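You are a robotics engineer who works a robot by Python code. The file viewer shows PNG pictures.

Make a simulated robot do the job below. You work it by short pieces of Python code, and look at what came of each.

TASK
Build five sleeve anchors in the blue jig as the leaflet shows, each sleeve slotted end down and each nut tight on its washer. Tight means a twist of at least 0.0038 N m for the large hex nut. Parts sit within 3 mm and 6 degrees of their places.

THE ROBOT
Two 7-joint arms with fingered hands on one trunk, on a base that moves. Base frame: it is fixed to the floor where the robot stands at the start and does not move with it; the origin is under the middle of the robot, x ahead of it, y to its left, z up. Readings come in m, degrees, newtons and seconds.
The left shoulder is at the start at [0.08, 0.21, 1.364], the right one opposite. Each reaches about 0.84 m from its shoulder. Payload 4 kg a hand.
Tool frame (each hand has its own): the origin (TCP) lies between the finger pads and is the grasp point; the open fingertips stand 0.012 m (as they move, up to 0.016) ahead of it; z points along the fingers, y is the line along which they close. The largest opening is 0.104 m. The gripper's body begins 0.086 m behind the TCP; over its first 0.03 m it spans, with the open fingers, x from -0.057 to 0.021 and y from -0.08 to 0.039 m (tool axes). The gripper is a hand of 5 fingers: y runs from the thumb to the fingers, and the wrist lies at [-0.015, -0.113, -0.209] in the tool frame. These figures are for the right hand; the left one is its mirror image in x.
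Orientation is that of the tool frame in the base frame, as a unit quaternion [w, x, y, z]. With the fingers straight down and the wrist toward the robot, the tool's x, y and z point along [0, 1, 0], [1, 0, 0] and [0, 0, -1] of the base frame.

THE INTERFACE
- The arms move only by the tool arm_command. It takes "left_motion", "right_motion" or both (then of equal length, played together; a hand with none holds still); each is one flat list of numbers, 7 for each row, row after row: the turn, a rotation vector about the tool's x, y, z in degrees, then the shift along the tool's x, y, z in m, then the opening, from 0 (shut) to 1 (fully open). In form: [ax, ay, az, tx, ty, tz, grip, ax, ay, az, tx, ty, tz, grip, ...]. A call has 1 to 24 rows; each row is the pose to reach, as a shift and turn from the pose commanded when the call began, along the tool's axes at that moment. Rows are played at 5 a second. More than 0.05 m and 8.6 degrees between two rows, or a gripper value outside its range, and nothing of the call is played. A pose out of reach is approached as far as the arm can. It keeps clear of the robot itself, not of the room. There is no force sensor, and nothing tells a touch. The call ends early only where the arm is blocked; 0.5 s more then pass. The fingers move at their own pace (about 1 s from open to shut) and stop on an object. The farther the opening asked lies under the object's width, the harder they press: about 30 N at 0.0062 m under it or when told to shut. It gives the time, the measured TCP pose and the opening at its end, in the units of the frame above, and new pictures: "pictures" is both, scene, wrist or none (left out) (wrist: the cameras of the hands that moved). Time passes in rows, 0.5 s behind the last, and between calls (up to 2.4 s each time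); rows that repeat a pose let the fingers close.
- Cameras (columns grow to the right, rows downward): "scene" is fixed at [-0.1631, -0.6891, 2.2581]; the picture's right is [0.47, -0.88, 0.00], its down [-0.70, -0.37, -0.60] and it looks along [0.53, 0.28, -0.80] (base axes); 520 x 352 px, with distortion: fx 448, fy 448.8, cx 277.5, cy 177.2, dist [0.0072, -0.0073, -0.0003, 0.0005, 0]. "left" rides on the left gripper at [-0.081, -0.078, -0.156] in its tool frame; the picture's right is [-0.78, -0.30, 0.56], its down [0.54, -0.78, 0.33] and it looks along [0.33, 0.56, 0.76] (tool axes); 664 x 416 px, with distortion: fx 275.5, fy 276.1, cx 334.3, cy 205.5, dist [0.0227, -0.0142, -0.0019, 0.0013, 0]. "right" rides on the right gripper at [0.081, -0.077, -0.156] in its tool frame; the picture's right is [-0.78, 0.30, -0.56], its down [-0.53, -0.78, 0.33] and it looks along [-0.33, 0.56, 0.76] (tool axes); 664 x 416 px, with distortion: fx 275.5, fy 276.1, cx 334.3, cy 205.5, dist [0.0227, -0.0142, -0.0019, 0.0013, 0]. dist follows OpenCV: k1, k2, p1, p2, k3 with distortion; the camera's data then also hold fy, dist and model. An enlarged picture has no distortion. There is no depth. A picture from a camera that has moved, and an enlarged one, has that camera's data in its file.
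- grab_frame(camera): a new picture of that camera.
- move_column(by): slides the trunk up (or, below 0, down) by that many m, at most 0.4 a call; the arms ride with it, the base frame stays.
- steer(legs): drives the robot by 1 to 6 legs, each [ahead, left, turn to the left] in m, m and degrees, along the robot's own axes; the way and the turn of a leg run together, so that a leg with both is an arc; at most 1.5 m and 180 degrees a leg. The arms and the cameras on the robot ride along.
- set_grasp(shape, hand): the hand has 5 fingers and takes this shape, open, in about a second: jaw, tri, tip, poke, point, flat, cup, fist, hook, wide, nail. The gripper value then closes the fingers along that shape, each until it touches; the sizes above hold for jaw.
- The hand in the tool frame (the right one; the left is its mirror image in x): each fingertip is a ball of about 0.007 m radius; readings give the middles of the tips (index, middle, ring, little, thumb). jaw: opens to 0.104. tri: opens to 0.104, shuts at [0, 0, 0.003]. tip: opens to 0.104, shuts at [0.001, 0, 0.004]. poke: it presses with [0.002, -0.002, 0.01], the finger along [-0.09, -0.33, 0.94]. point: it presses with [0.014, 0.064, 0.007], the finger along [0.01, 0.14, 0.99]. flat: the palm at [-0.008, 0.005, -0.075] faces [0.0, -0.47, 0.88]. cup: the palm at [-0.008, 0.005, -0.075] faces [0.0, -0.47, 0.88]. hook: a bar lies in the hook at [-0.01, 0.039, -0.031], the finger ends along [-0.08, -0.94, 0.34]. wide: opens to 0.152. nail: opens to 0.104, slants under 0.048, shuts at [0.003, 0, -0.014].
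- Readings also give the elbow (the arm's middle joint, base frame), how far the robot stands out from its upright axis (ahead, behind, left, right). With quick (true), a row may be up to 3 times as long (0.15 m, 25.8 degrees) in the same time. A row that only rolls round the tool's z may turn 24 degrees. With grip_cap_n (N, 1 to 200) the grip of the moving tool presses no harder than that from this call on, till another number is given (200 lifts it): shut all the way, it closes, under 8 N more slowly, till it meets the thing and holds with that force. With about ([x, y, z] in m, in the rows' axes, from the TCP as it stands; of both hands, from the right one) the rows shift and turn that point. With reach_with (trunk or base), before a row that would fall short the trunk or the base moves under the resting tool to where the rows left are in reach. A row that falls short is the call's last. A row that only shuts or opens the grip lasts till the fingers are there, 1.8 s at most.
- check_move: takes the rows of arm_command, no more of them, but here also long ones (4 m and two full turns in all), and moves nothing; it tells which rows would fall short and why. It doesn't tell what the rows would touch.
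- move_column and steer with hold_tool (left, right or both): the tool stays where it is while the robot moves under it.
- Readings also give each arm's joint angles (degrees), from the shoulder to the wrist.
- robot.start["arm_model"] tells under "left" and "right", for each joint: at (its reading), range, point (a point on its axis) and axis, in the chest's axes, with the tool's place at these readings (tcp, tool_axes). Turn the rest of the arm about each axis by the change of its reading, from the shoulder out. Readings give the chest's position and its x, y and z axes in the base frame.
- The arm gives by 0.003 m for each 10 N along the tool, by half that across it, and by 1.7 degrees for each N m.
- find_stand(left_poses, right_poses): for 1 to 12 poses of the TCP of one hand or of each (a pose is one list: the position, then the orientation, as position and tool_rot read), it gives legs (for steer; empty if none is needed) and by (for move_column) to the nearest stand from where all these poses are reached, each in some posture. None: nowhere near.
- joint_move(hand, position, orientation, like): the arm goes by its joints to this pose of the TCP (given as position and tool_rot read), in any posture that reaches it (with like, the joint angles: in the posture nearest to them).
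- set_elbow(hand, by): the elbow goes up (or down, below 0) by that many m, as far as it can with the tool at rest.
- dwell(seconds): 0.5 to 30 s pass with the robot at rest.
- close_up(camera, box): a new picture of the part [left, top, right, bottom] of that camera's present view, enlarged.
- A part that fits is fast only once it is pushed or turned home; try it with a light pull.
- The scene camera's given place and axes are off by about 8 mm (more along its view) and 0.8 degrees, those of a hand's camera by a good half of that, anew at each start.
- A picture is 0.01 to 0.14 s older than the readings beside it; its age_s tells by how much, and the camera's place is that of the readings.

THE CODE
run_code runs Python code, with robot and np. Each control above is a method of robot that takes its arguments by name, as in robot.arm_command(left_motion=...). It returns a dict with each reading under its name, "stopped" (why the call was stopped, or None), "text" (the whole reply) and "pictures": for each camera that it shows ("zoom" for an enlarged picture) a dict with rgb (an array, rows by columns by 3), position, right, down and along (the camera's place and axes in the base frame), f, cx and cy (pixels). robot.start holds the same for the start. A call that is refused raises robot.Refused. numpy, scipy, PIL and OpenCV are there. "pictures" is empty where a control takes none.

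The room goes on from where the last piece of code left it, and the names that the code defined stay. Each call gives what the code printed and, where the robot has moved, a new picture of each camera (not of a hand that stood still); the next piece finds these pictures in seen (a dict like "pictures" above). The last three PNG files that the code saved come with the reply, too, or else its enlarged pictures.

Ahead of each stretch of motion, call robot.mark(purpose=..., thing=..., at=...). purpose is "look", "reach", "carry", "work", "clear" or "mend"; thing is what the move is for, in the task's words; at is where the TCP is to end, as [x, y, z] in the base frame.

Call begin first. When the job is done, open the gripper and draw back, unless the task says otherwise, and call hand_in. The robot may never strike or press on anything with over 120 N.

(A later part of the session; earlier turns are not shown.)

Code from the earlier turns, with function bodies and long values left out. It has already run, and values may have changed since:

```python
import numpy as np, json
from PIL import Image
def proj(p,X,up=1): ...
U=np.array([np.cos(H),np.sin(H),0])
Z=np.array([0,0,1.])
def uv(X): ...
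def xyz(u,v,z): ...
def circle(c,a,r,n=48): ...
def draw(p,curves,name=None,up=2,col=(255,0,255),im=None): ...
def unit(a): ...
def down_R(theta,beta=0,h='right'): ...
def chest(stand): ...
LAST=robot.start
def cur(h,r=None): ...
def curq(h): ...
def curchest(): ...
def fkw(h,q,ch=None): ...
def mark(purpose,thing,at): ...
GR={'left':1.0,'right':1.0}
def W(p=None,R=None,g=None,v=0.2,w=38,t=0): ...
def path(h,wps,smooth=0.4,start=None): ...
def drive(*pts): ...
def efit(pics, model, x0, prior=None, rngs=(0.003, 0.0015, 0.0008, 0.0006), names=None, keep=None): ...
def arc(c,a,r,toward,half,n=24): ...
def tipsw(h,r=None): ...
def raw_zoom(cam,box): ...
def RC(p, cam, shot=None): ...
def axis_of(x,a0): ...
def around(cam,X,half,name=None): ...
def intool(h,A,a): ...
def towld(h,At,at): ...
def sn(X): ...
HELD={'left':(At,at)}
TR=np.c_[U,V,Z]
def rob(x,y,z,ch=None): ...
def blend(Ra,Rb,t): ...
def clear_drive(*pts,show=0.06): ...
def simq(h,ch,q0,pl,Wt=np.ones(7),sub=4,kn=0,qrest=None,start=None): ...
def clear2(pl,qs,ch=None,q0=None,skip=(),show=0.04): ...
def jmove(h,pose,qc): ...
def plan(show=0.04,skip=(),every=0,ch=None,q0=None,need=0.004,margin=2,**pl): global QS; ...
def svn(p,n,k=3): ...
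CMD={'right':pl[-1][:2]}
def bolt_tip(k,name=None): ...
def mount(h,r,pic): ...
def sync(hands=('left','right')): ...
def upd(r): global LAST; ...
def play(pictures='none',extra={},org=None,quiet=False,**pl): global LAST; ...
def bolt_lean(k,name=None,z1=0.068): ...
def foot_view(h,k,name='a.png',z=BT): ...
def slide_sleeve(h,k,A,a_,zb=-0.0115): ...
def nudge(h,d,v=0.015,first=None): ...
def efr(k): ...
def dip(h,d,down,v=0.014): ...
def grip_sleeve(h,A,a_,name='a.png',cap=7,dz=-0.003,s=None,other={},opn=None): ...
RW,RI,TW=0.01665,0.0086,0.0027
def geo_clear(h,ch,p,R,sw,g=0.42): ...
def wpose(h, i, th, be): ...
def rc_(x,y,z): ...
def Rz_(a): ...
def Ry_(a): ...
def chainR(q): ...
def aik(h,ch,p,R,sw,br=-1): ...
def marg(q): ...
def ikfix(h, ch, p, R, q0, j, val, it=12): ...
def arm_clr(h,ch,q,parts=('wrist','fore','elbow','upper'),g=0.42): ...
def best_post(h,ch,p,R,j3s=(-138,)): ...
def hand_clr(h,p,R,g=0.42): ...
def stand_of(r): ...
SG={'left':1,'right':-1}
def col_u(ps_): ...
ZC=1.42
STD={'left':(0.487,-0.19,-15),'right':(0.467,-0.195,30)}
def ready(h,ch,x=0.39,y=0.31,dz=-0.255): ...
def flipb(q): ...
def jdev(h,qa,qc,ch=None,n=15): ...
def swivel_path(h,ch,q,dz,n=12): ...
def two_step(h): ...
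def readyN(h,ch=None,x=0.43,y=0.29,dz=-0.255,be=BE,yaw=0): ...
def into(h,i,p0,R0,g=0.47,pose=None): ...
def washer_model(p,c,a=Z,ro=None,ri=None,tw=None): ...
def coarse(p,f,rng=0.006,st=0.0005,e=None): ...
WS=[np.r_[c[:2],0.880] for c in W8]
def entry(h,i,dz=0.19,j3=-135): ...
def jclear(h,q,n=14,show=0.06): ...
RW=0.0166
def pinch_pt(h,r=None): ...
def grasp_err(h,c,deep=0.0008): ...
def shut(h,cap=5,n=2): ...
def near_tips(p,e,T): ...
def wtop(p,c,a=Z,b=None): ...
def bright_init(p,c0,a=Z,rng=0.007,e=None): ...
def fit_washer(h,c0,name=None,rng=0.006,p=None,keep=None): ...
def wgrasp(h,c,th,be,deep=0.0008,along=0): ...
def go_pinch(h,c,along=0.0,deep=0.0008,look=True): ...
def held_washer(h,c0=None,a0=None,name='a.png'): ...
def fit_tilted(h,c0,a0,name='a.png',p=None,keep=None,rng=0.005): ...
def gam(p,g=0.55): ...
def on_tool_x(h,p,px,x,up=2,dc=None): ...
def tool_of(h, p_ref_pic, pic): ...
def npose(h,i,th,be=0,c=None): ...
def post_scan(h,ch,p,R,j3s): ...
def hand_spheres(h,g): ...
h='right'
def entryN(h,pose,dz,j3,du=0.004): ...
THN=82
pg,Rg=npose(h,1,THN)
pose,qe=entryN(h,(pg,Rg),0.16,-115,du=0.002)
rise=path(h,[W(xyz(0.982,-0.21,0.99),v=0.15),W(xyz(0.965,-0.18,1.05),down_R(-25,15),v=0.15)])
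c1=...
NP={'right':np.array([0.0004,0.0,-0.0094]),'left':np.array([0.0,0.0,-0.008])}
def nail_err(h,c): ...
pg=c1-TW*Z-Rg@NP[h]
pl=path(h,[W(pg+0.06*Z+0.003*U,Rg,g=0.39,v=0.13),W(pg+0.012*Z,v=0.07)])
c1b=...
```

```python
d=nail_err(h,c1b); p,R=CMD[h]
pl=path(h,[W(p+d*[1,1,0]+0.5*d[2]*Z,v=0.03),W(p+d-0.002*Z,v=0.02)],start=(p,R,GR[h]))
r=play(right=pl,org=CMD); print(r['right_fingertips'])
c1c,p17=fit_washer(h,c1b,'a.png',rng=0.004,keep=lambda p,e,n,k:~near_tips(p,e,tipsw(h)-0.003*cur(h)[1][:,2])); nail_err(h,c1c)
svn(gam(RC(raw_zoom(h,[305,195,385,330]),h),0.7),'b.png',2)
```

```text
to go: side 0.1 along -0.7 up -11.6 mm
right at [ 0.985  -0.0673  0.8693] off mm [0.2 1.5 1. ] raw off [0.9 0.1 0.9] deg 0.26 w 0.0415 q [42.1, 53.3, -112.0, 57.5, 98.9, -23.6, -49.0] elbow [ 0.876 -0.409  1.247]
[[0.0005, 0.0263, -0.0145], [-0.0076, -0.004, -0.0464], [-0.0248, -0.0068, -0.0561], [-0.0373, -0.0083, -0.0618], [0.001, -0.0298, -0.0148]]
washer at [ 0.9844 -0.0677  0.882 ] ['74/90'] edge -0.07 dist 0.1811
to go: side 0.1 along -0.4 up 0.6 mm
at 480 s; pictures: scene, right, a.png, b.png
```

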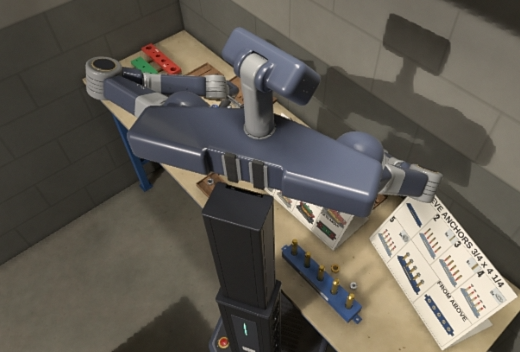

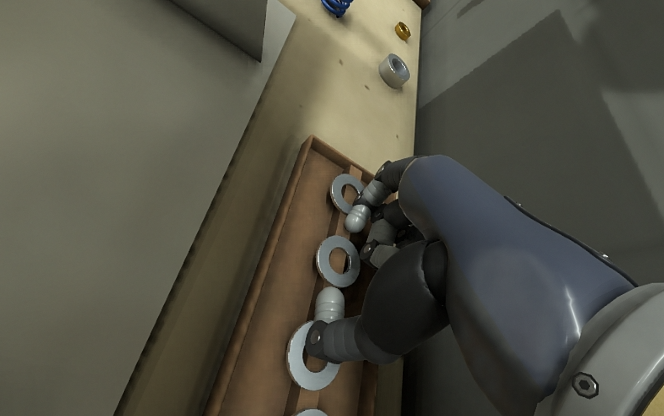

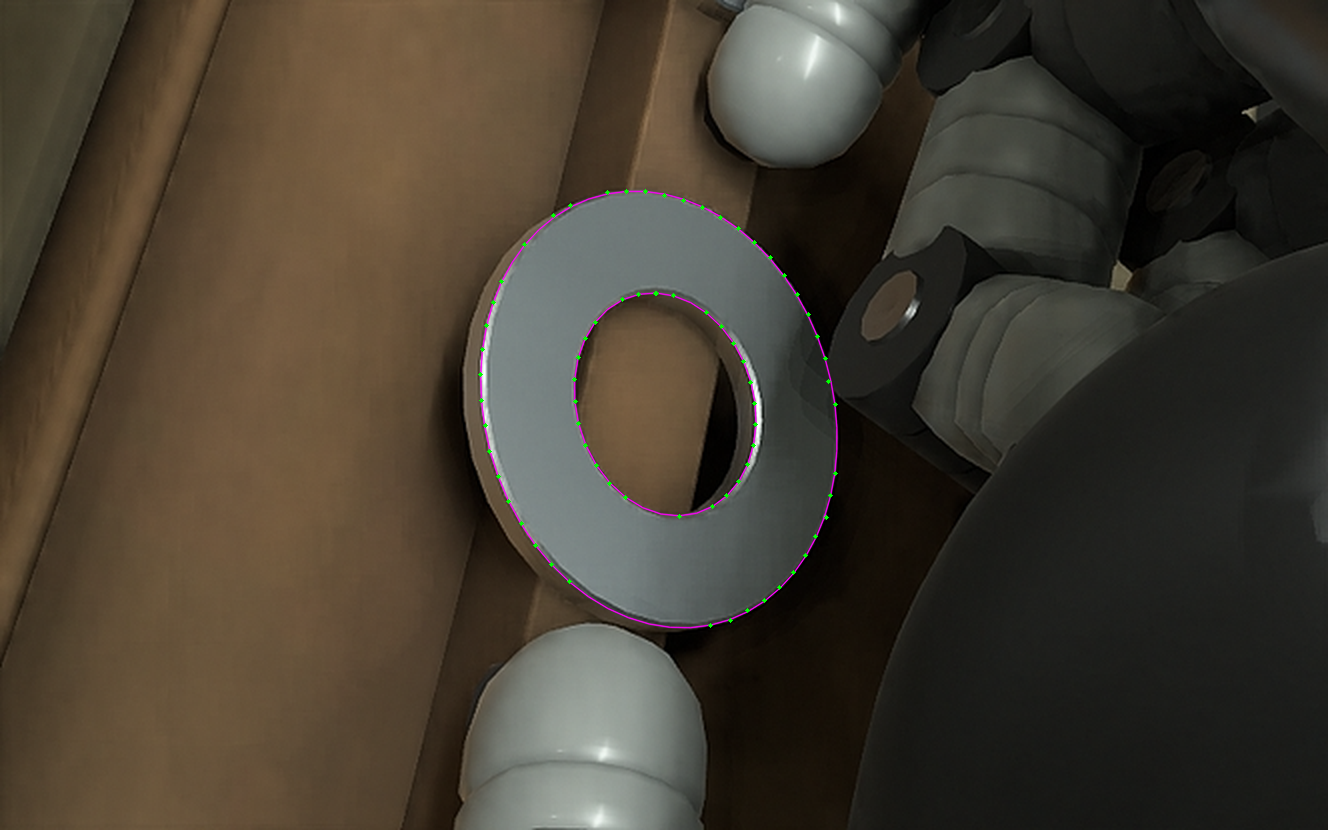

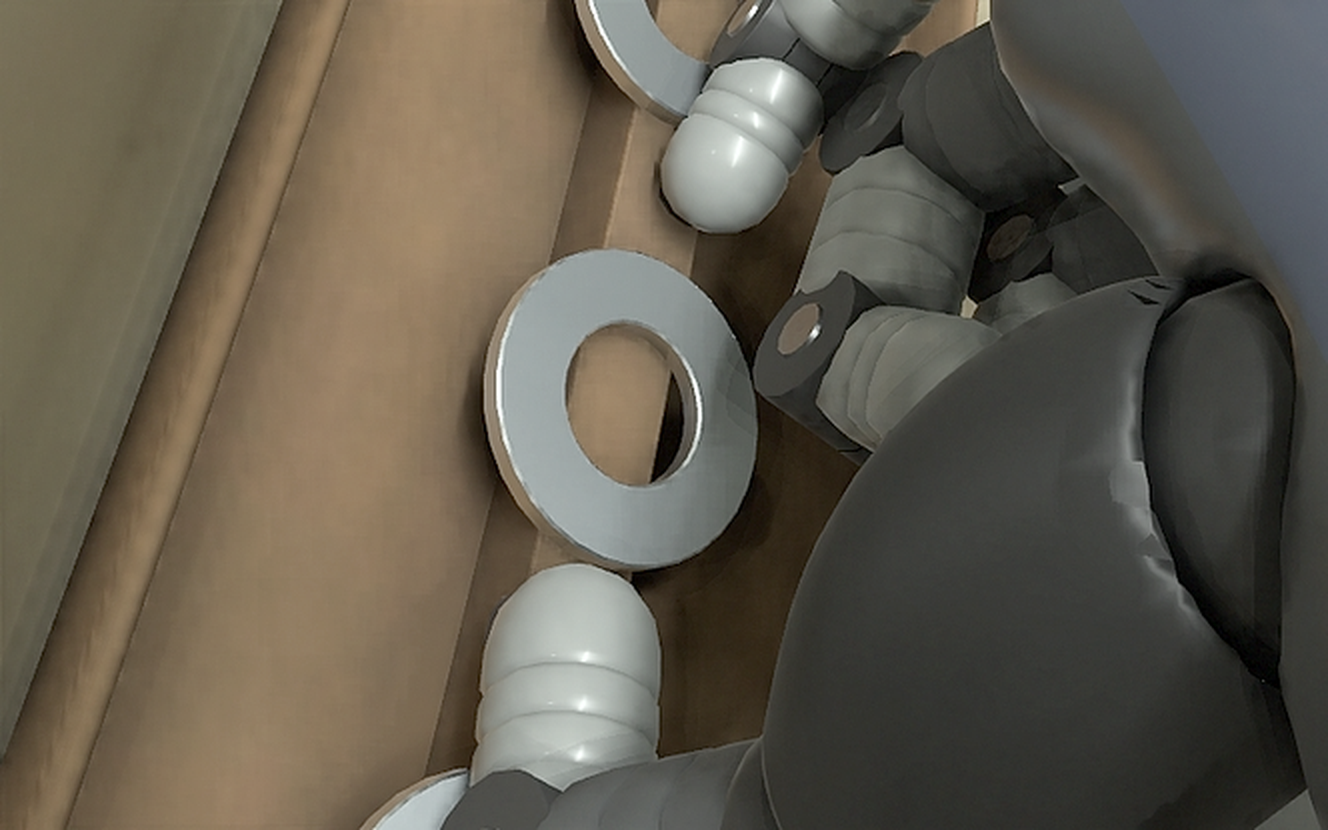

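```python
r=shut(h); print(r['right_fingertips'])
def near_tips(p,e,T,rr=0.0095):
    q=proj(p,T[[0,4]]); r=rr*p['f']/((T[0]-p['position'])@p['along']); return (np.linalg.norm(e[:,None]-q[None],axis=2)<r).any(1)
DT={'right':np.array([-0.0005,0.0005,-0.0033]),'left':np.array([0,0,-0.002])}
def tipsc(h): return tipsw(h)+cur(h)[1]@DT[h]
def held_washer(h,c0=None,a0=None,name='a.png'):
    T=tipsc(h)
    if c0 is None: c0,a0=towld(h,*HELD[h])
    po=RC(around(h,[c0],0.028),h); c0=bright_init(po,c0,a0,0.004,(po['right'],po['down']))
    keep=lambda p,e,n,k: ~near_tips(p,e,T)
    x,info,sd=efit([po],lambda x,p,k:wtop(p,c0+x[:3],axis_of(x[3:5]*20,a0),x[5]),np.zeros(6),prior=lambda x:np.r_[x[:5]/0.008,x[5]/0.0002],rngs=(0.0016,0.0012,0.0008,0.0005,0.0003),names=[name],keep=keep)
    c=c0+x[:3]; a=axis_of(x[3:5]*20,a0); HELD[h]=intool(h,c,a); m=c-0.5*TW*a; R_=cur(h)[1]
    print(h,'washer',info,uv(c).round(4),'in tool',(HELD[h][0]*1000).round(1),'tilt u,v',np.degrees(uv(a)[:2]).round(1),'tips: up',[float(round((T[j]-m)@a*1000,1)) for j in (0,4)],'r',[float(round(np.linalg.norm(np.cross(T[j]-m,a))*1000,1)) for j in (0,4)],'w',LAST[h+'_grip_width'])
    return c,a
c,a=held_washer(h,c1c,Z)
```

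```text
right at [ 0.9854 -0.0686  0.8688] off mm [0.6 0.3 0.5] raw off [ 1.4 -0.   0.9] deg 0.19 w 0.0274 q [42.2, 53.2, -111.9, 57.5, 99.0, -23.6, -49.3] elbow [ 0.873 -0.41   1.241]
[[0.0032, 0.0204, -0.0151], [-0.0074, -0.0032, -0.054], [-0.025, -0.0069, -0.0611], [-0.0355, -0.0085, -0.0674], [0.002, -0.0237, -0.015]]
right washer ['71/90'] [ 0.9846 -0.0688  0.8812] in tool [  0.8  -0.4 -12.5] tilt u,v [-0.1 -0.1] tips: up [7.2, 7.3] r [21.4, 22.8] w 0.0274
at 484 s; pictures: scene, right, a.png
```

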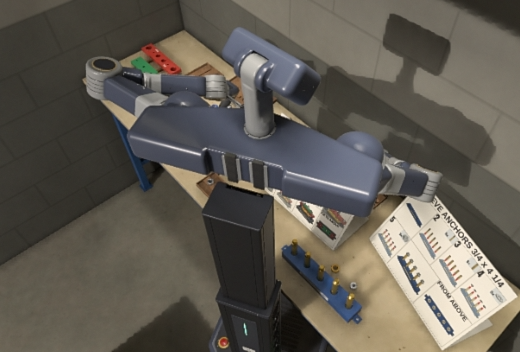

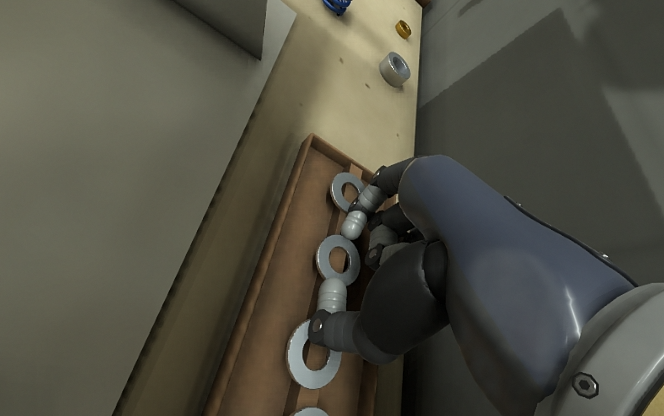

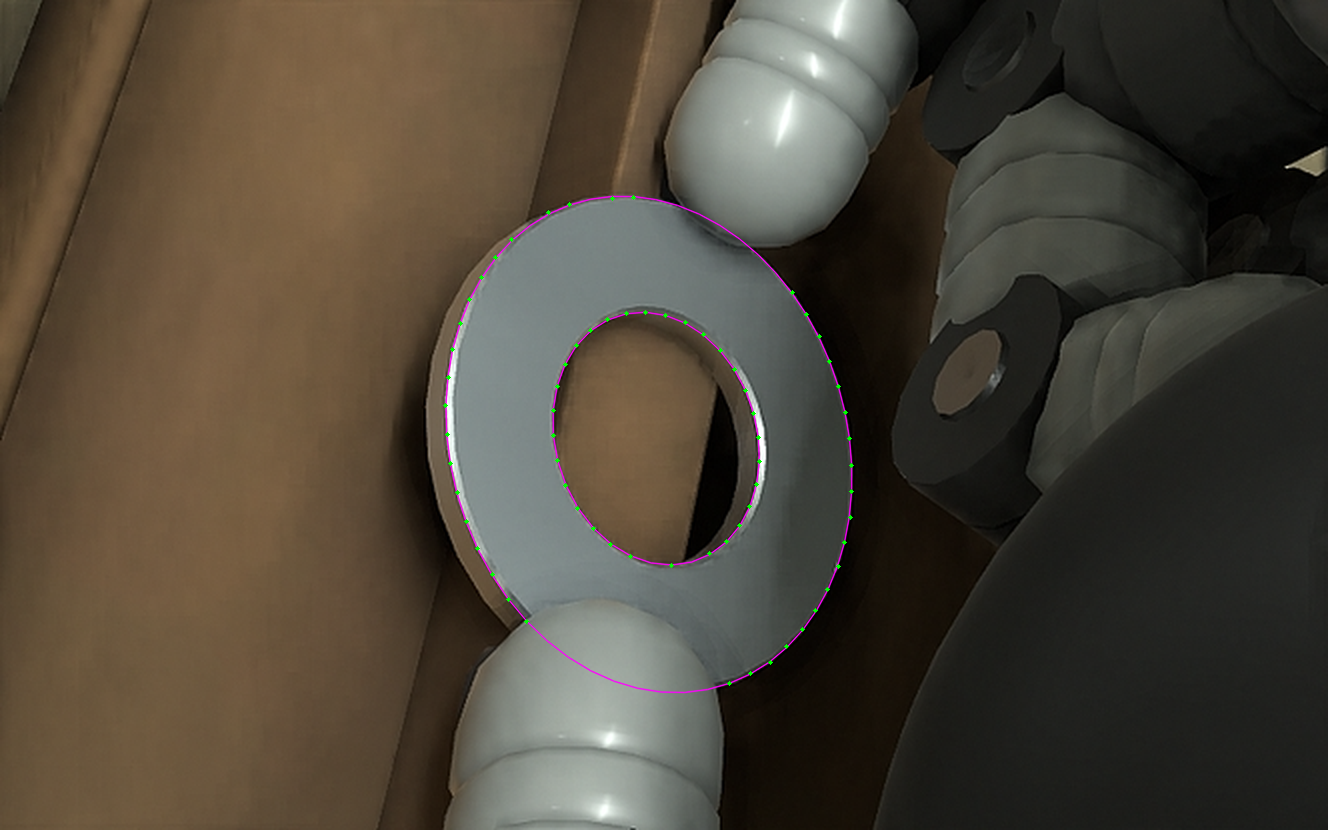

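```python
svn(gam(RC(raw_zoom(h,[325,205,375,255]),h),0.7),'b.png',2)
p,R=CMD[h]
pl=path(h,[W(p+0.005*Z,v=0.012)],start=(p,R,0.0))
mark('carry','washer',pl[-1][0]); r=play(right=pl,org=CMD); print(r['right_fingertips'],r['time_s'])
c,a=held_washer(h)
```

```text
right at [ 0.9855 -0.0692  0.8726] off mm [ 0.8 -0.4 -0.6] raw off [-0.9  1.7 -0.4] deg 0.12 w 0.027 q [42.6, 53.9, -112.6, 58.6, 98.2, -23.5, -47.7] elbow [ 0.874 -0.414  1.247]
[[0.0032, 0.0204, -0.0151], [-0.0076, -0.0026, -0.0571], [-0.0255, -0.0062, -0.0634], [-0.0374, -0.0062, -0.069], [0.0025, -0.0238, -0.0143]] 486.7
right washer ['65/90'] [ 0.9844 -0.0694  0.8847] in tool [  1.1  -0.3 -12.1] tilt u,v [-0.7  0.9] tips: up [7.9, 6.5] r [21.2, 23.1] w 0.027
at 487 s; pictures: scene, right, b.png, a.png
```

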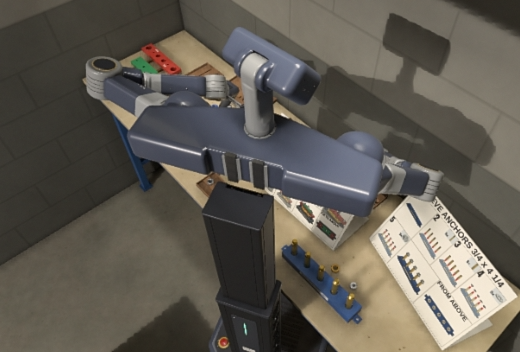

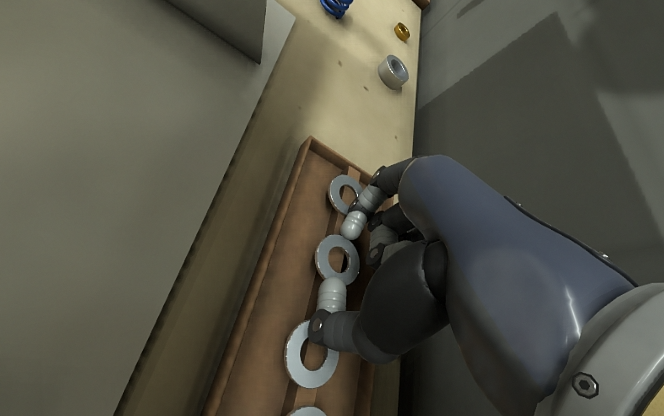

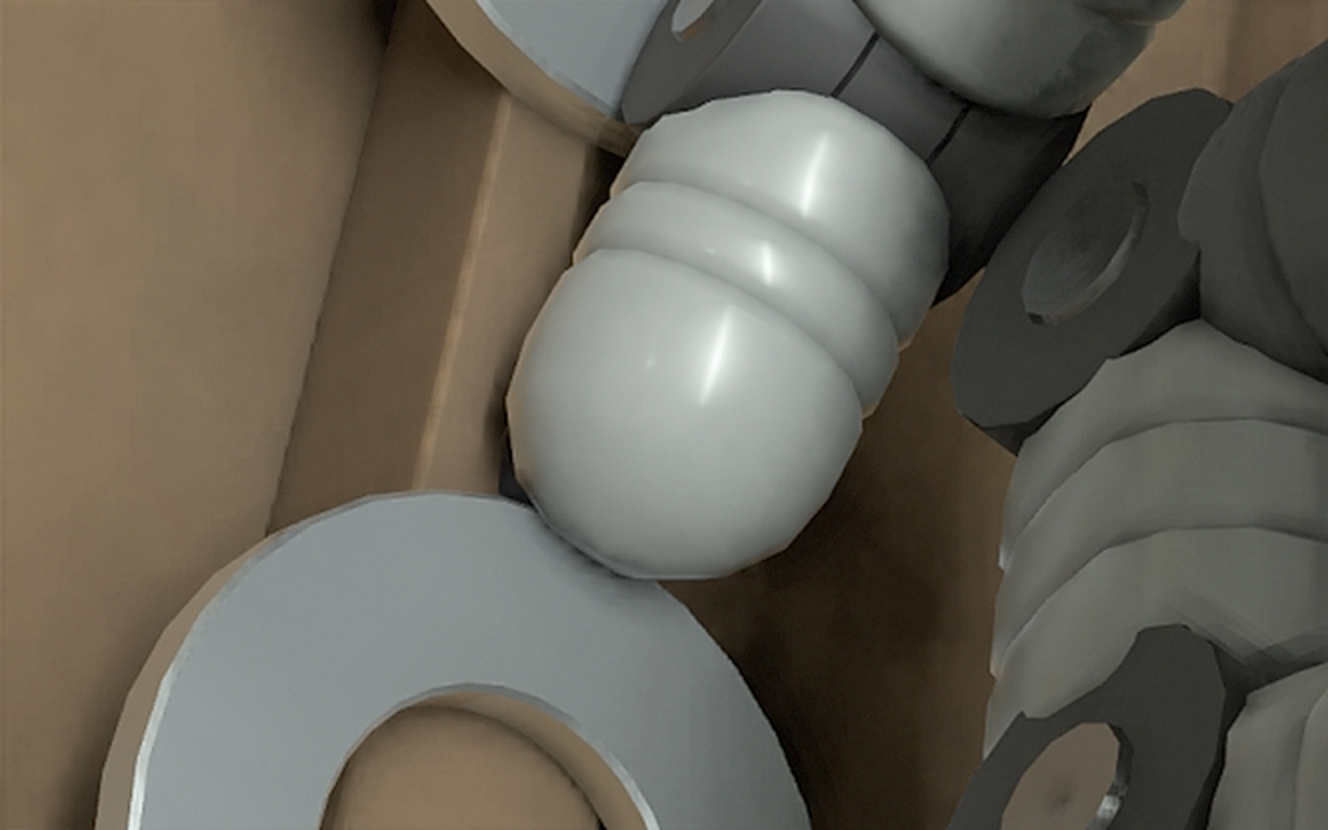

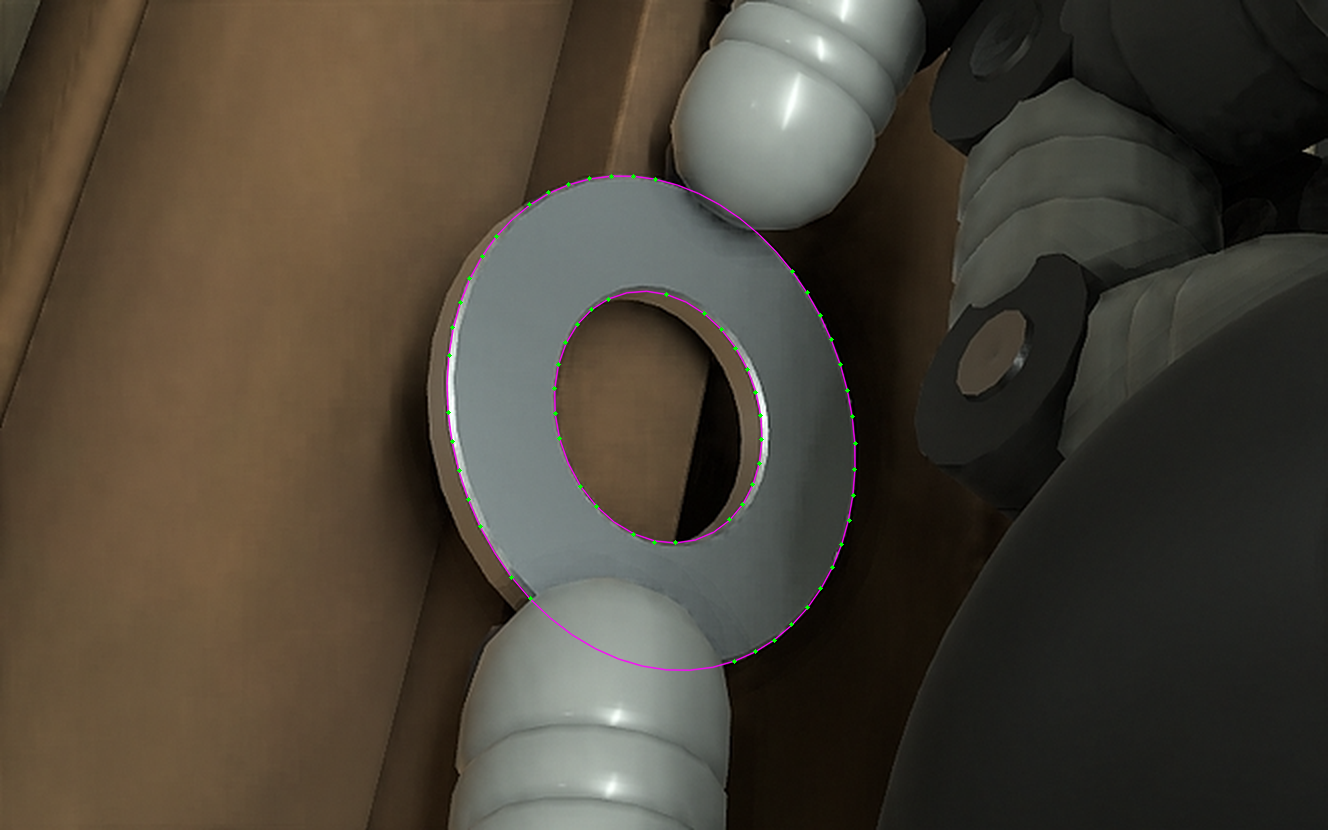

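```python
H2=HELD[h]
c,a=held_washer(h,name=None); print(robot.grab_frame(camera='right')['time_s'] if False else '')
if np.linalg.norm(HELD[h][0]-H2[0])<0.0012 and a[2]>0.997:
    p,R=CMD[h]
    pl=path(h,[W(p+0.025*Z,v=0.04)],start=(p,R,0.0)); r=play(right=pl,org=CMD); print(r['right_fingertips'],r['time_s'])
    c,a=held_washer(h)
```

```text
right washer ['68/90'] [ 0.9844 -0.0693  0.8846] in tool [  1.2  -0.2 -12. ] tilt u,v [-0.7  1. ] tips: up [8.1, 6.7] r [21.1, 23.2] w 0.027

right at [ 0.9862 -0.0677  0.8978] off mm [ 1.4  1.2 -0.5] raw off [1.  0.7 0. ] deg 0.12 w 0.027 q [43.7, 58.4, -115.3, 63.9, 96.6, -23.1, -41.2] elbow [ 0.888 -0.42   1.27 ]
[[0.0032, 0.0204, -0.0151], [-0.0076, -0.0026, -0.0571], [-0.0255, -0.0062, -0.0634], [-0.0374, -0.0062, -0.069], [0.0025, -0.0238, -0.0143]] 491.1
right washer ['71/90'] [ 0.9851 -0.0678  0.9098] in tool [  1.1  -0.3 -12. ] tilt u,v [-0.8  1.1] tips: up [8.1, 6.6] r [21.1, 23.1] w 0.027
at 492 s; pictures: scene, right, a.png
```

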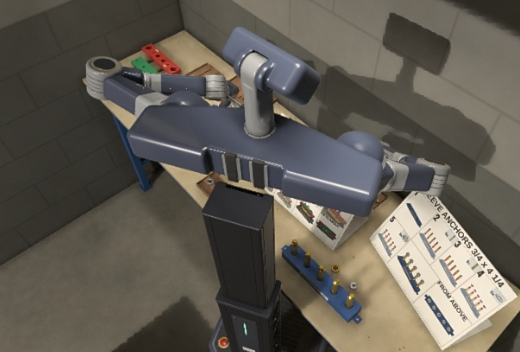

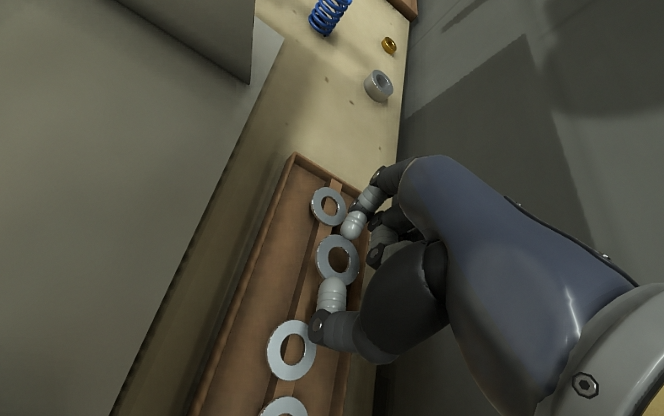

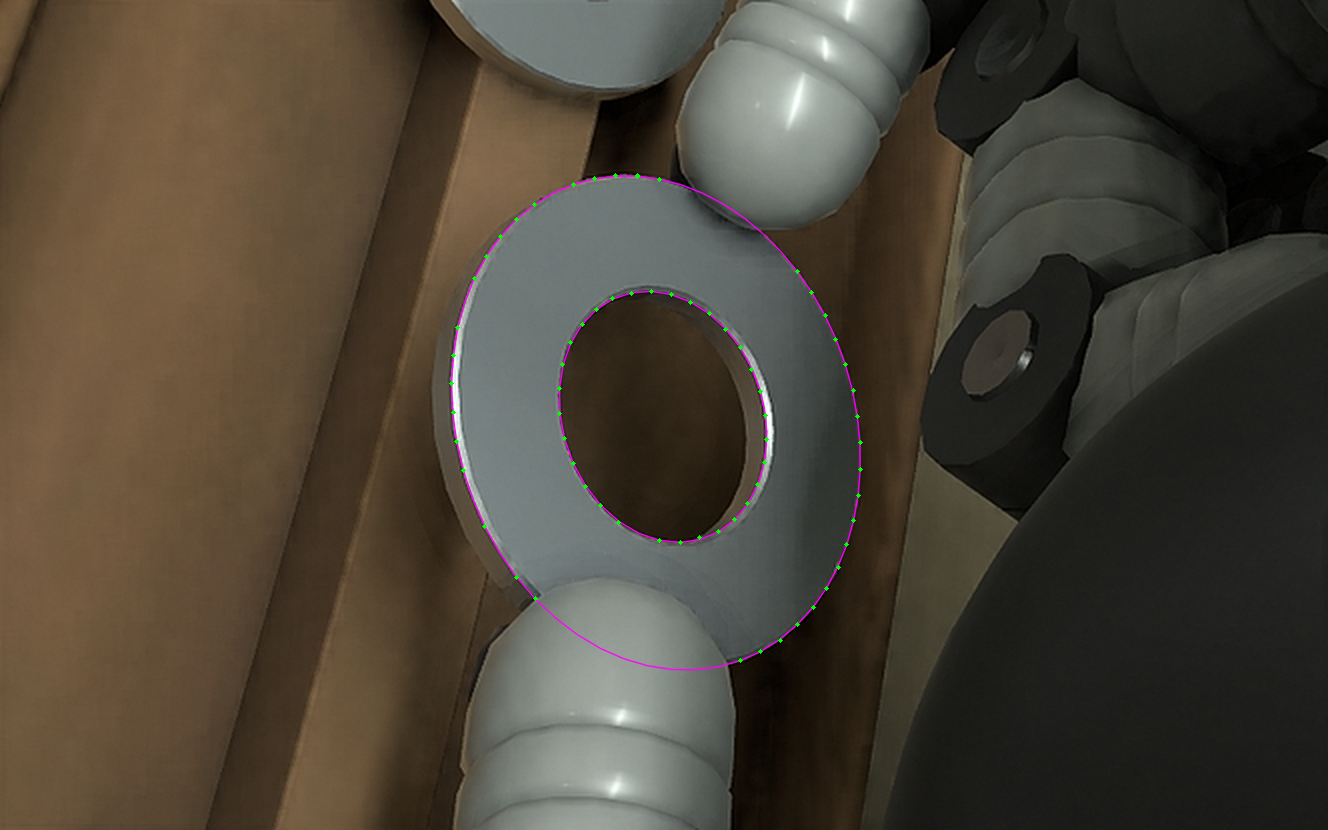

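```python
def carryN(h,ch=None,x=0.41,y=0.29,dz=-0.255,yaw=15):
    ch=ch or curchest(); R=ch[1]@TR.T@down_R(-SG[h]*yaw,0,h); return rob(x,SG[h]*y,ch[0][2]+dz,ch),R
p,R=CMD[h]; pc_,Rc_=carryN(h)
pl=path(h,[W(p+0.06*Z+0.005*U,v=0.1),W(p+0.13*Z+0.004*U,v=0.15),W(p+0.22*Z+0.3*(pc_-p)*[1,1,0],blend(R,Rc_,0.35),v=0.16,w=30),W(pc_,Rc_,v=0.16,w=30)],start=(p,R,0.0))
ok=plan(right=pl,every=3)
if ok:
    mark('carry','washer',pc_); play(right=pl,org=CMD); c,a=held_washer(h,name=None)
    r=upd(robot.set_grasp(shape='nail',hand='left')); GR['left']=1.0
    print(clear_drive(STD['left'],show=0.06))
```

```text
right 15 rows; end q [  85.  103. -110.  120.   72.  -33.   32.] miss 0.0 limit margin 21.0 (j2 row 14) max step 9.0
[[  44.   59. -115.   64.   97.  -24.  -41.]
 [  46.   68. -116.   73.   94.  -25.  -31.]
 [  50.   80. -115.   87.   92.  -28.  -16.]
 [  61.   94. -114.  104.   82.  -29.    9.]
 [  78.  101. -111.  117.   72.  -32.   28.]]
clearance: [('right hand card1', 14, 3), ('right wrist wall', 19, 4), ('right hand wall', 21, 4), ('right fore wall', 39, 4)]
15 rows: every row is in reach
right at [ 0.9677 -0.2428  1.1634] off mm [-0.4 -0.2 -0.1] raw off [-1.4 -0.9  0.4] deg 0.17 w 0.0265 q [85.2, 103.2, -109.5, 121.2, 71.2, -32.6, 32.3] elbow [ 0.788 -0.589  1.49 ]
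right washer ['54/90'] [ 0.9711 -0.242   1.1688] in tool [-1.8  2.9 -5.4] tilt u,v [-2.2  3.1] tips: up [11.8, 14.0] r [18.6, 24.8] w 0.0265
drive clearance: [('left hand wall', 28), ('left hand card1', 31), ('base leg 0', 36), ('right hand wall', 45)]
0.028443031788569252
at 499 s; pictures: scene, right, 1051_zoom.png
```

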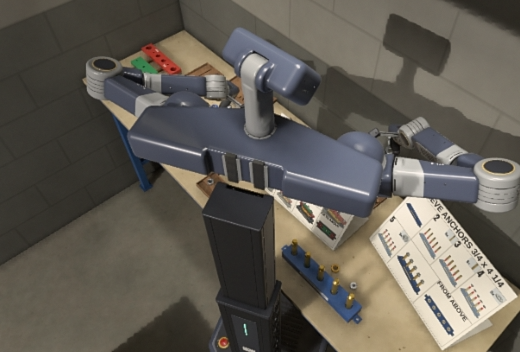

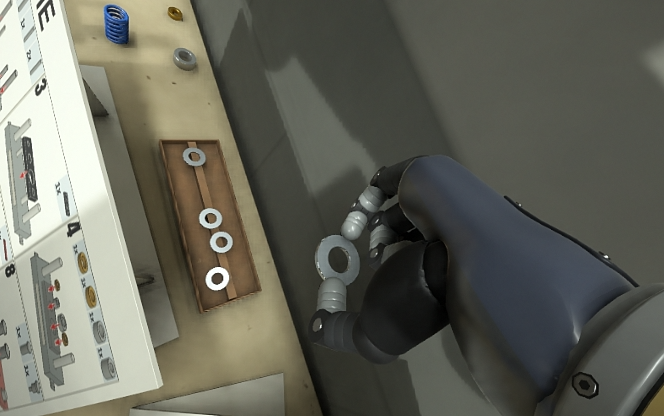

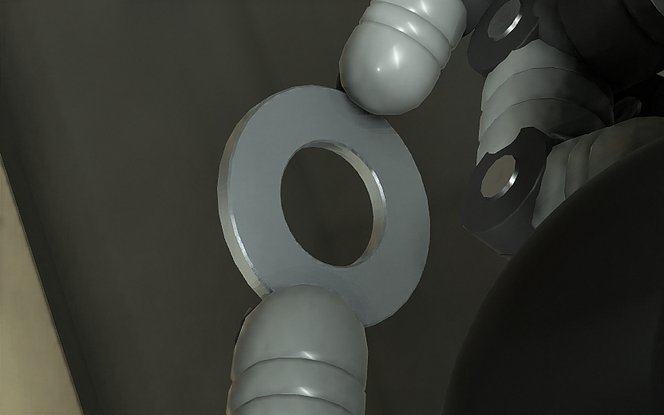

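```python
c0,a0=towld(h,*H2); po=RC(around(h,[c0],0.028),h)
im=draw(po,wtop(po,c0,a0,0)+[circle(c0-TW*a0,a0,RW)],col=(255,0,255))
Image.fromarray(im).save('a.png'); print(H2)
```

```text
(array([ 0.0011, -0.0003, -0.0121]), array([ 0.0148,  0.0134, -0.9998]))
at 502 s; pictures: a.png
```

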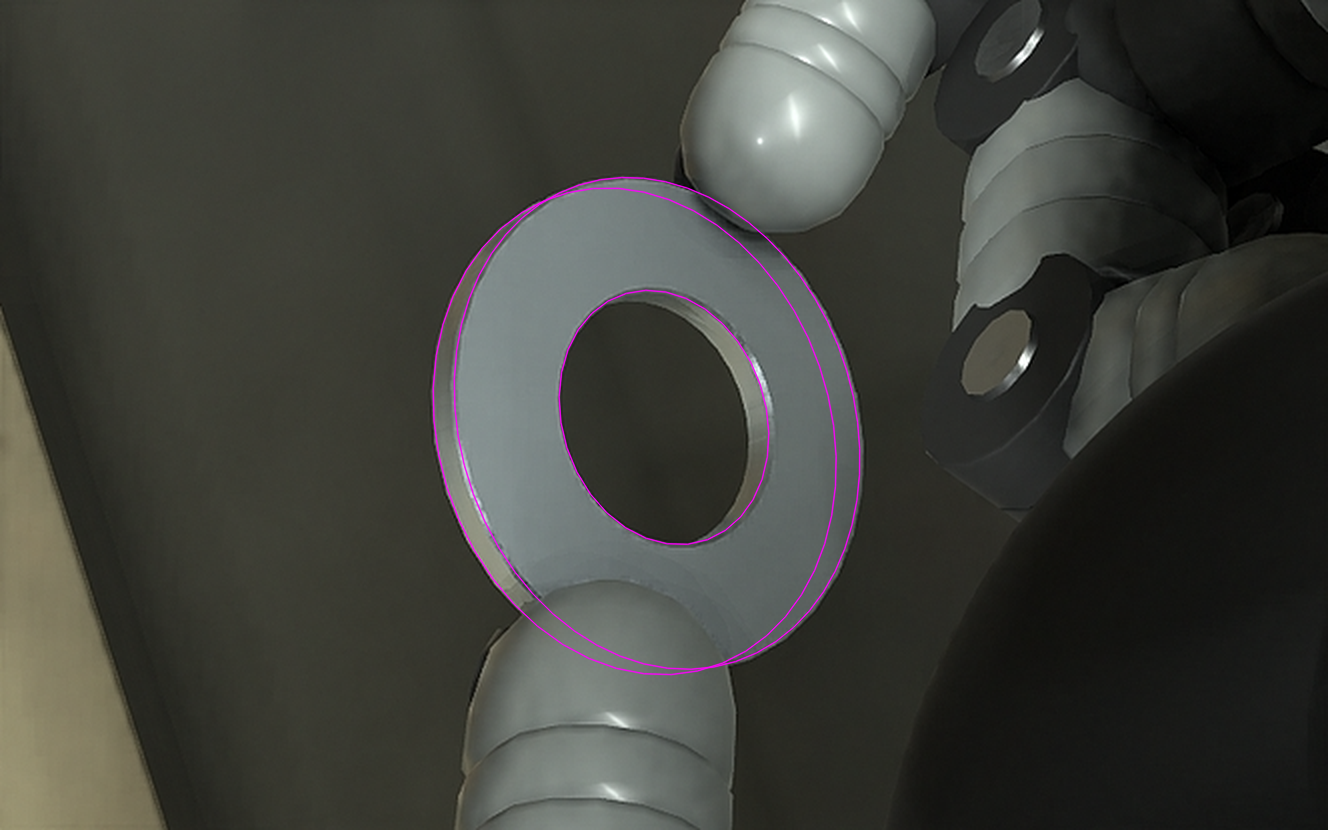

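```python
HELD['right']=H2
def still(h,name=None):
    c0,a0=towld(h,*HELD[h]); po=RC(around(h,[c0],0.028),h); T=tipsc(h)
    x,info,sd=efit([po],lambda x,p,k:wtop(p,c0+x[:3],axis_of(x[3:5]*20,a0),0)+[arc(c0+x[:3]-TW*a0,axis_of(x[3:5]*20,a0),RW,p['position']-c0,70,20)],np.zeros(5),prior=lambda x:x/0.0006,rngs=(0.0005,0.0003),names=[name],keep=lambda p,e,n,k: ~near_tips(p,e,T))
    print(h,'in-hand change',(cur(h)[1].T@x[:3]*1000).round(1),np.degrees(x[3:]*20).round(1),info,'w',LAST[h+'_grip_width']); return int(info[0].split('/')[0])
mark('reach','washer',fkw('left',curq('left'),chest((*STD['left'],ZC)))[0]); r=drive(STD['left']); print(uv(cur('right')[0]),uv(cur('left')[0]),r['time_s'])
still('right')
h='left'
c0l,p18=fit_washer(h,WS[0],'a.png',rng=0.008)
pg,Rg=npose(h,0,-THN,c=c0l)
for j3 in (-128,-135):
    pose,qe=entryN(h,(pg,Rg),0.17,j3,du=0.002); jclear(h,qe,show=0.04)
```

```text
stand (array([ 0.486 , -0.1916,  1.4178]), np.float64(-14.967236655318056), [0.3891, -0.3423, -34.6])
[ 0.8079 -0.5754  1.1628] [ 0.9777 -0.0228  1.1685] 504.9
right in-hand change [ 0.1 -0.4 -0.4] [ 1.  -0.1] ['72/110'] w 0.0269
washer at [ 0.982  -0.0161  0.8801] ['59/90'] edge -0.0 dist 0.4379
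20 [  61.   63. -128.   57.  140.  -38. -103.] [  67.   90. -126.   84.  142.  -39.  -86.]
dev [0.068 0.    0.201] min z 1.042
clearance: [('left hand card1', 20, 5), ('left hand wall', 27, 13), ('left wrist wall', 36, 13)]
28 [  58.   66. -135.   57.  153.  -36. -109.] [  63.   95. -134.   84.  156.  -36.  -94.]
dev [0.088 0.    0.234] min z 1.042
clearance: [('left hand card1', 6, 5), ('left hand wall', 27, 13), ('left wrist wall', 34, 13)]
at 506 s; pictures: scene, right, left, a.png
```

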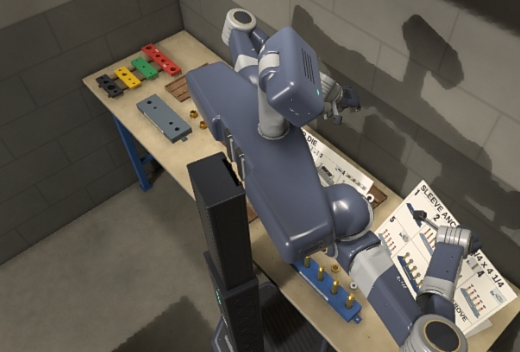

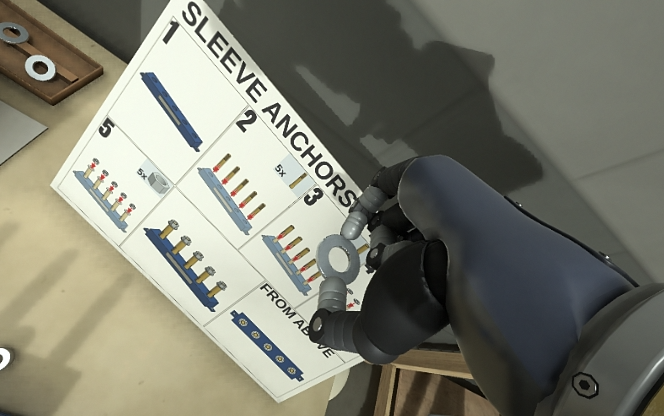

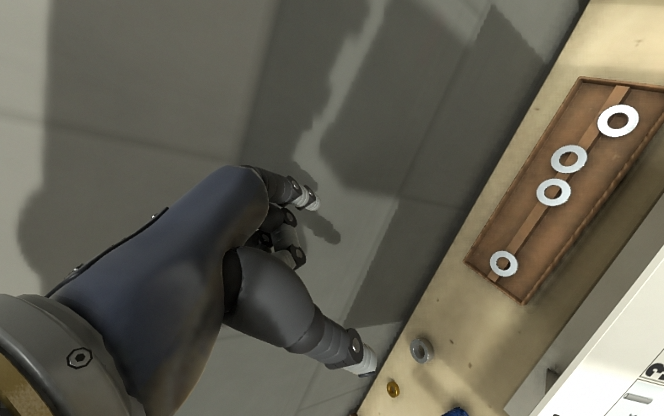

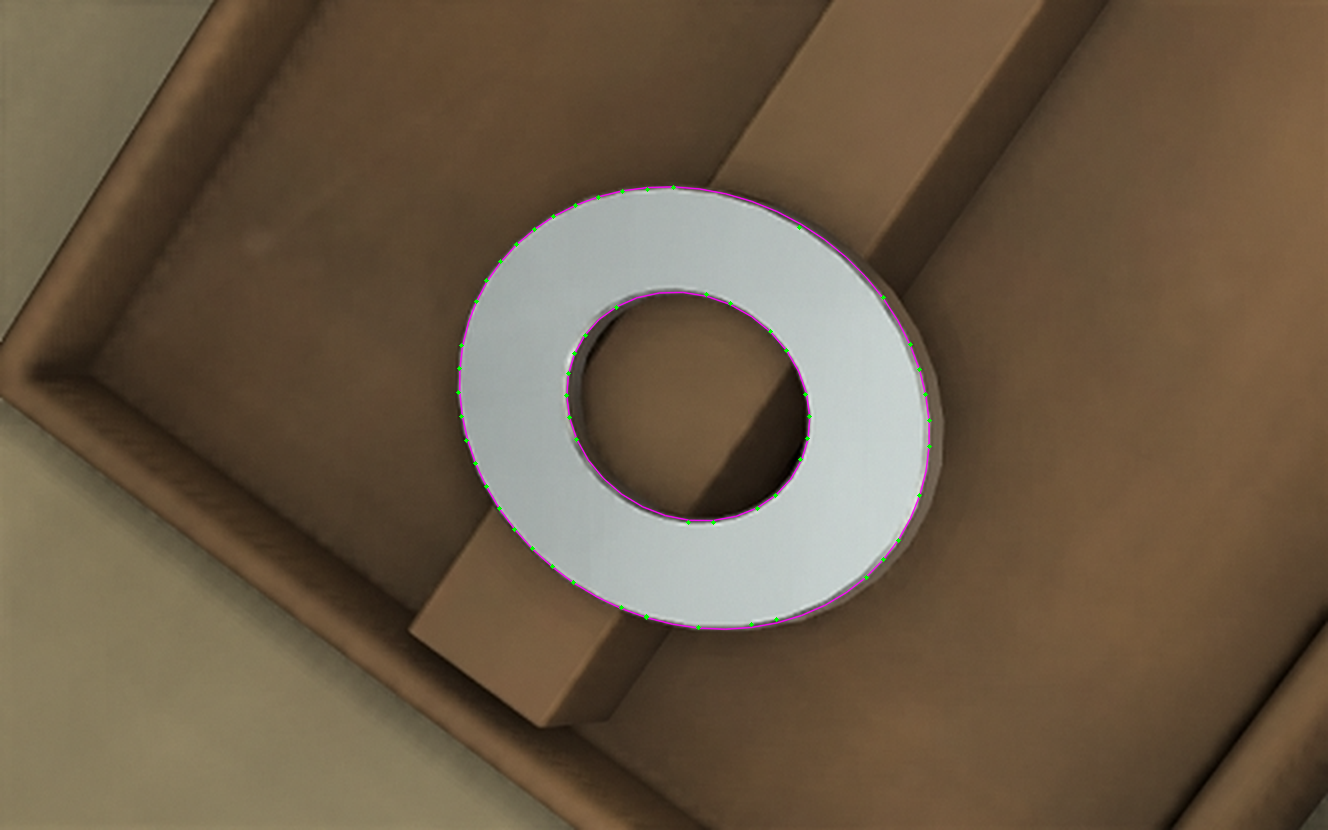

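```python
pg,Rg=npose(h,0,-87,c=c0l)
print(post_scan(h,curchest(),pg,Rg,(-120,-126,-132,-138)))
pose,qe=entryN(h,(pg,Rg),0.21,-135,du=0.002); cc=jclear(h,qe,show=0.04)
if cc>0.012:
    mark('reach','washer',pg); r=jmove(h,pose,qe); CMD[h]=pose
    c0m,p19=fit_washer(h,c0l,None,rng=0.005)
    pg=0.5*(c0m+np.r_[c0m[:2],0.881])-TW*Z-Rg@NP[h]
    pl=path(h,[W(pg+0.12*Z+0.005*U,Rg,g=0.6,v=0.15),W(pg+0.06*Z+0.004*U,Rg,g=0.38,v=0.13),W(pg+0.014*Z,v=0.07)])
    ok=plan(left=pl)
```

```text
[(14, [62, 59, -120, 54, 128, -46, -102]), (23, [60, 62, -126, 54, 138, -43, -106]), (23, [57, 65, -132, 54, 148, -41, -110]), (22, [54, 68, -138, 54, 159, -39, -115])]
23 [  56.   66. -135.   54.  153.  -40. -112.] [  63.  100. -131.   86.  158.  -42.  -96.]
dev [0.091 0.004 0.22 ] min z 1.078
clearance: [('left hand card1', 9, 5), ('left wrist wall', 25, 13), ('left hand wall', 28, 13), ('left fore wall', 35, 13)]
at 506 s; pictures: none, as the robot has not moved
```

```python
pose,qe=entryN(h,(pg,Rg),0.27,-134,du=0.002); cc=jclear(h,qe,show=0.04)
if cc>0.015:
    mark('reach','washer',pg); r=jmove(h,pose,qe); CMD[h]=pose
    pl=path(h,[W(pg+0.14*Z+0.004*U,Rg,g=0.6,v=0.18),W(pg+0.06*Z+0.004*U,Rg,g=0.38,v=0.13),W(pg+0.016*Z,v=0.07)])
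    ok=plan(left=pl,every=3)
```

```text
23 [  56.   66. -134.   54.  152.  -40. -112.] [  66.  108. -126.   89.  159.  -47.  -91.]
dev [0.097 0.034 0.21 ] min z 1.108
clearance: [('left hand card1', 15, 6), ('left wrist wall', 26, 13), ('left hand wall', 28, 13), ('left fore wall', 35, 13)]
at 506 s; pictures: none, as the robot has not moved
```

```python
best=None
for dz,j3,du in ((0.29,-132,0.008),(0.27,-130,0.008),(0.3,-134,0.006)):
    pose_,qe_=entryN(h,(pg,Rg),dz,j3,du=du); cc=jclear(h,qe_,show=0.04)
    if jdev(h,curq(h),qe_)[1]<0.045 and (best is None or cc>best[0]): best=(cc,pose_,qe_)
cc,pose,qe=best
if cc>0.016:
    mark('reach','washer',pg); r=jmove(h,pose,qe); CMD[h]=pose
    pl=path(h,[W(pg+0.14*Z+0.004*U,Rg,g=0.6,v=0.18),W(pg+0.06*Z+0.004*U,Rg,g=0.38,v=0.13),W(pg+0.016*Z,v=0.07)])
    ok=plan(left=pl,every=3)
```

```text
23 [  57.   65. -132.   54.  148.  -41. -110.] [  67.  109. -122.   89.  157.  -50.  -88.]
dev [0.093 0.046 0.202] min z 1.116
clearance: [('left wrist wall', 21, 13), ('left hand wall', 22, 13), ('left hand card1', 25, 6), ('left fore wall', 29, 13)]
24 [  58.   64. -130.   54.  144.  -42. -108.] [  67.  105. -121.   88.  152.  -49.  -87.]
dev [0.089 0.032 0.189] min z 1.11
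clearance: [('left wrist wall', 21, 13), ('left hand wall', 22, 13), ('left hand card1', 25, 6), ('left fore wall', 29, 13)]
23 [  56.   66. -134.   54.  152.  -40. -112.] [  67.  112. -124.   89.  161.  -50.  -90.]
dev [0.097 0.049 0.215] min z 1.119
clearance: [('left wrist wall', 22, 13), ('left hand card1', 24, 5), ('left hand wall', 24, 13), ('left fore wall', 31, 13)]
left [ 0.9894 -0.0151  1.1431] [70.4, 100.2, -115.6, 88.2, 143.2, -52.0, -81.2] 509.2
left 12 rows; end q [  62.   64. -126.   58.  135.  -43. -103.] miss 0.0 limit margin 21.0 (j3 row 7) max step 5.0
[[  70.   99. -116.   88.  143.  -52.  -82.]
 [  67.   87. -123.   81.  138.  -45.  -88.]
 [  64.   74. -126.   70.  136.  -43.  -95.]
 [  62.   66. -126.   61.  135.  -43. -101.]]
clearance: [('left wrist wall', 19, 0), ('left hand card1', 21, 5), ('left hand wall', 23, 0), ('left fore wall', 29, 0), ('left fore card1', 33, 11), ('left hand table', 34, 11)]
12 rows: every row is in reach
at 510 s; pictures: scene, left
```

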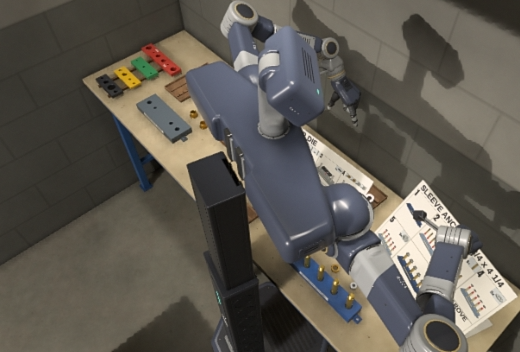

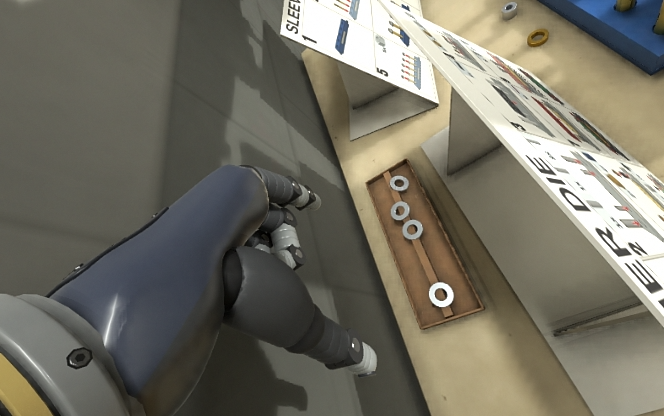

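```python
r=play(left=pl); print(r['left_fingertips'])
c0b,p20=fit_washer(h,c0l,None,rng=0.006); nail_err(h,c0b); print(arm_clr(h,curchest(),curq(h)))
po=RC(raw_zoom(h,[280,190,400,335]),h); T=tipsw(h)
draw(gam(po,0.7),[circle(T[0],po['along'],0.0066),circle(T[4],po['along'],0.008)]+wtop(po,c0b),'a.png')
print(proj(po,T[[0,4]],2),po['f']*2/((T[0]-po['position'])@po['along'])/1000)
```

```text
left at [ 0.9836 -0.0157  0.8871] off mm [ 1.6  0.4 -0.8] raw off [ 0.2 -0.4 -1.3] deg 0.31 w 0.0405 q [62.9, 62.2, -122.0, 57.9, 129.4, -44.8, -100.6] elbow [0.785 0.203 1.287]
[[-0.002, 0.0265, -0.0147], [0.0098, -0.0038, -0.0468], [0.0247, -0.007, -0.0553], [0.0364, -0.0081, -0.0627], [-0.0008, -0.0275, -0.0146]]
washer at [ 0.9839 -0.0146  0.8796] ['71/90'] edge -0.07 dist 0.2025
to go: side 0.4 along -1.1 up -18.1 mm
(np.float64(0.024715950242544568), 'wrist', 'wall')
[[498.4582 199.1415]
 [619.4184 625.67  ]] 8.09984953125407
at 515 s; pictures: scene, left, a.png
```

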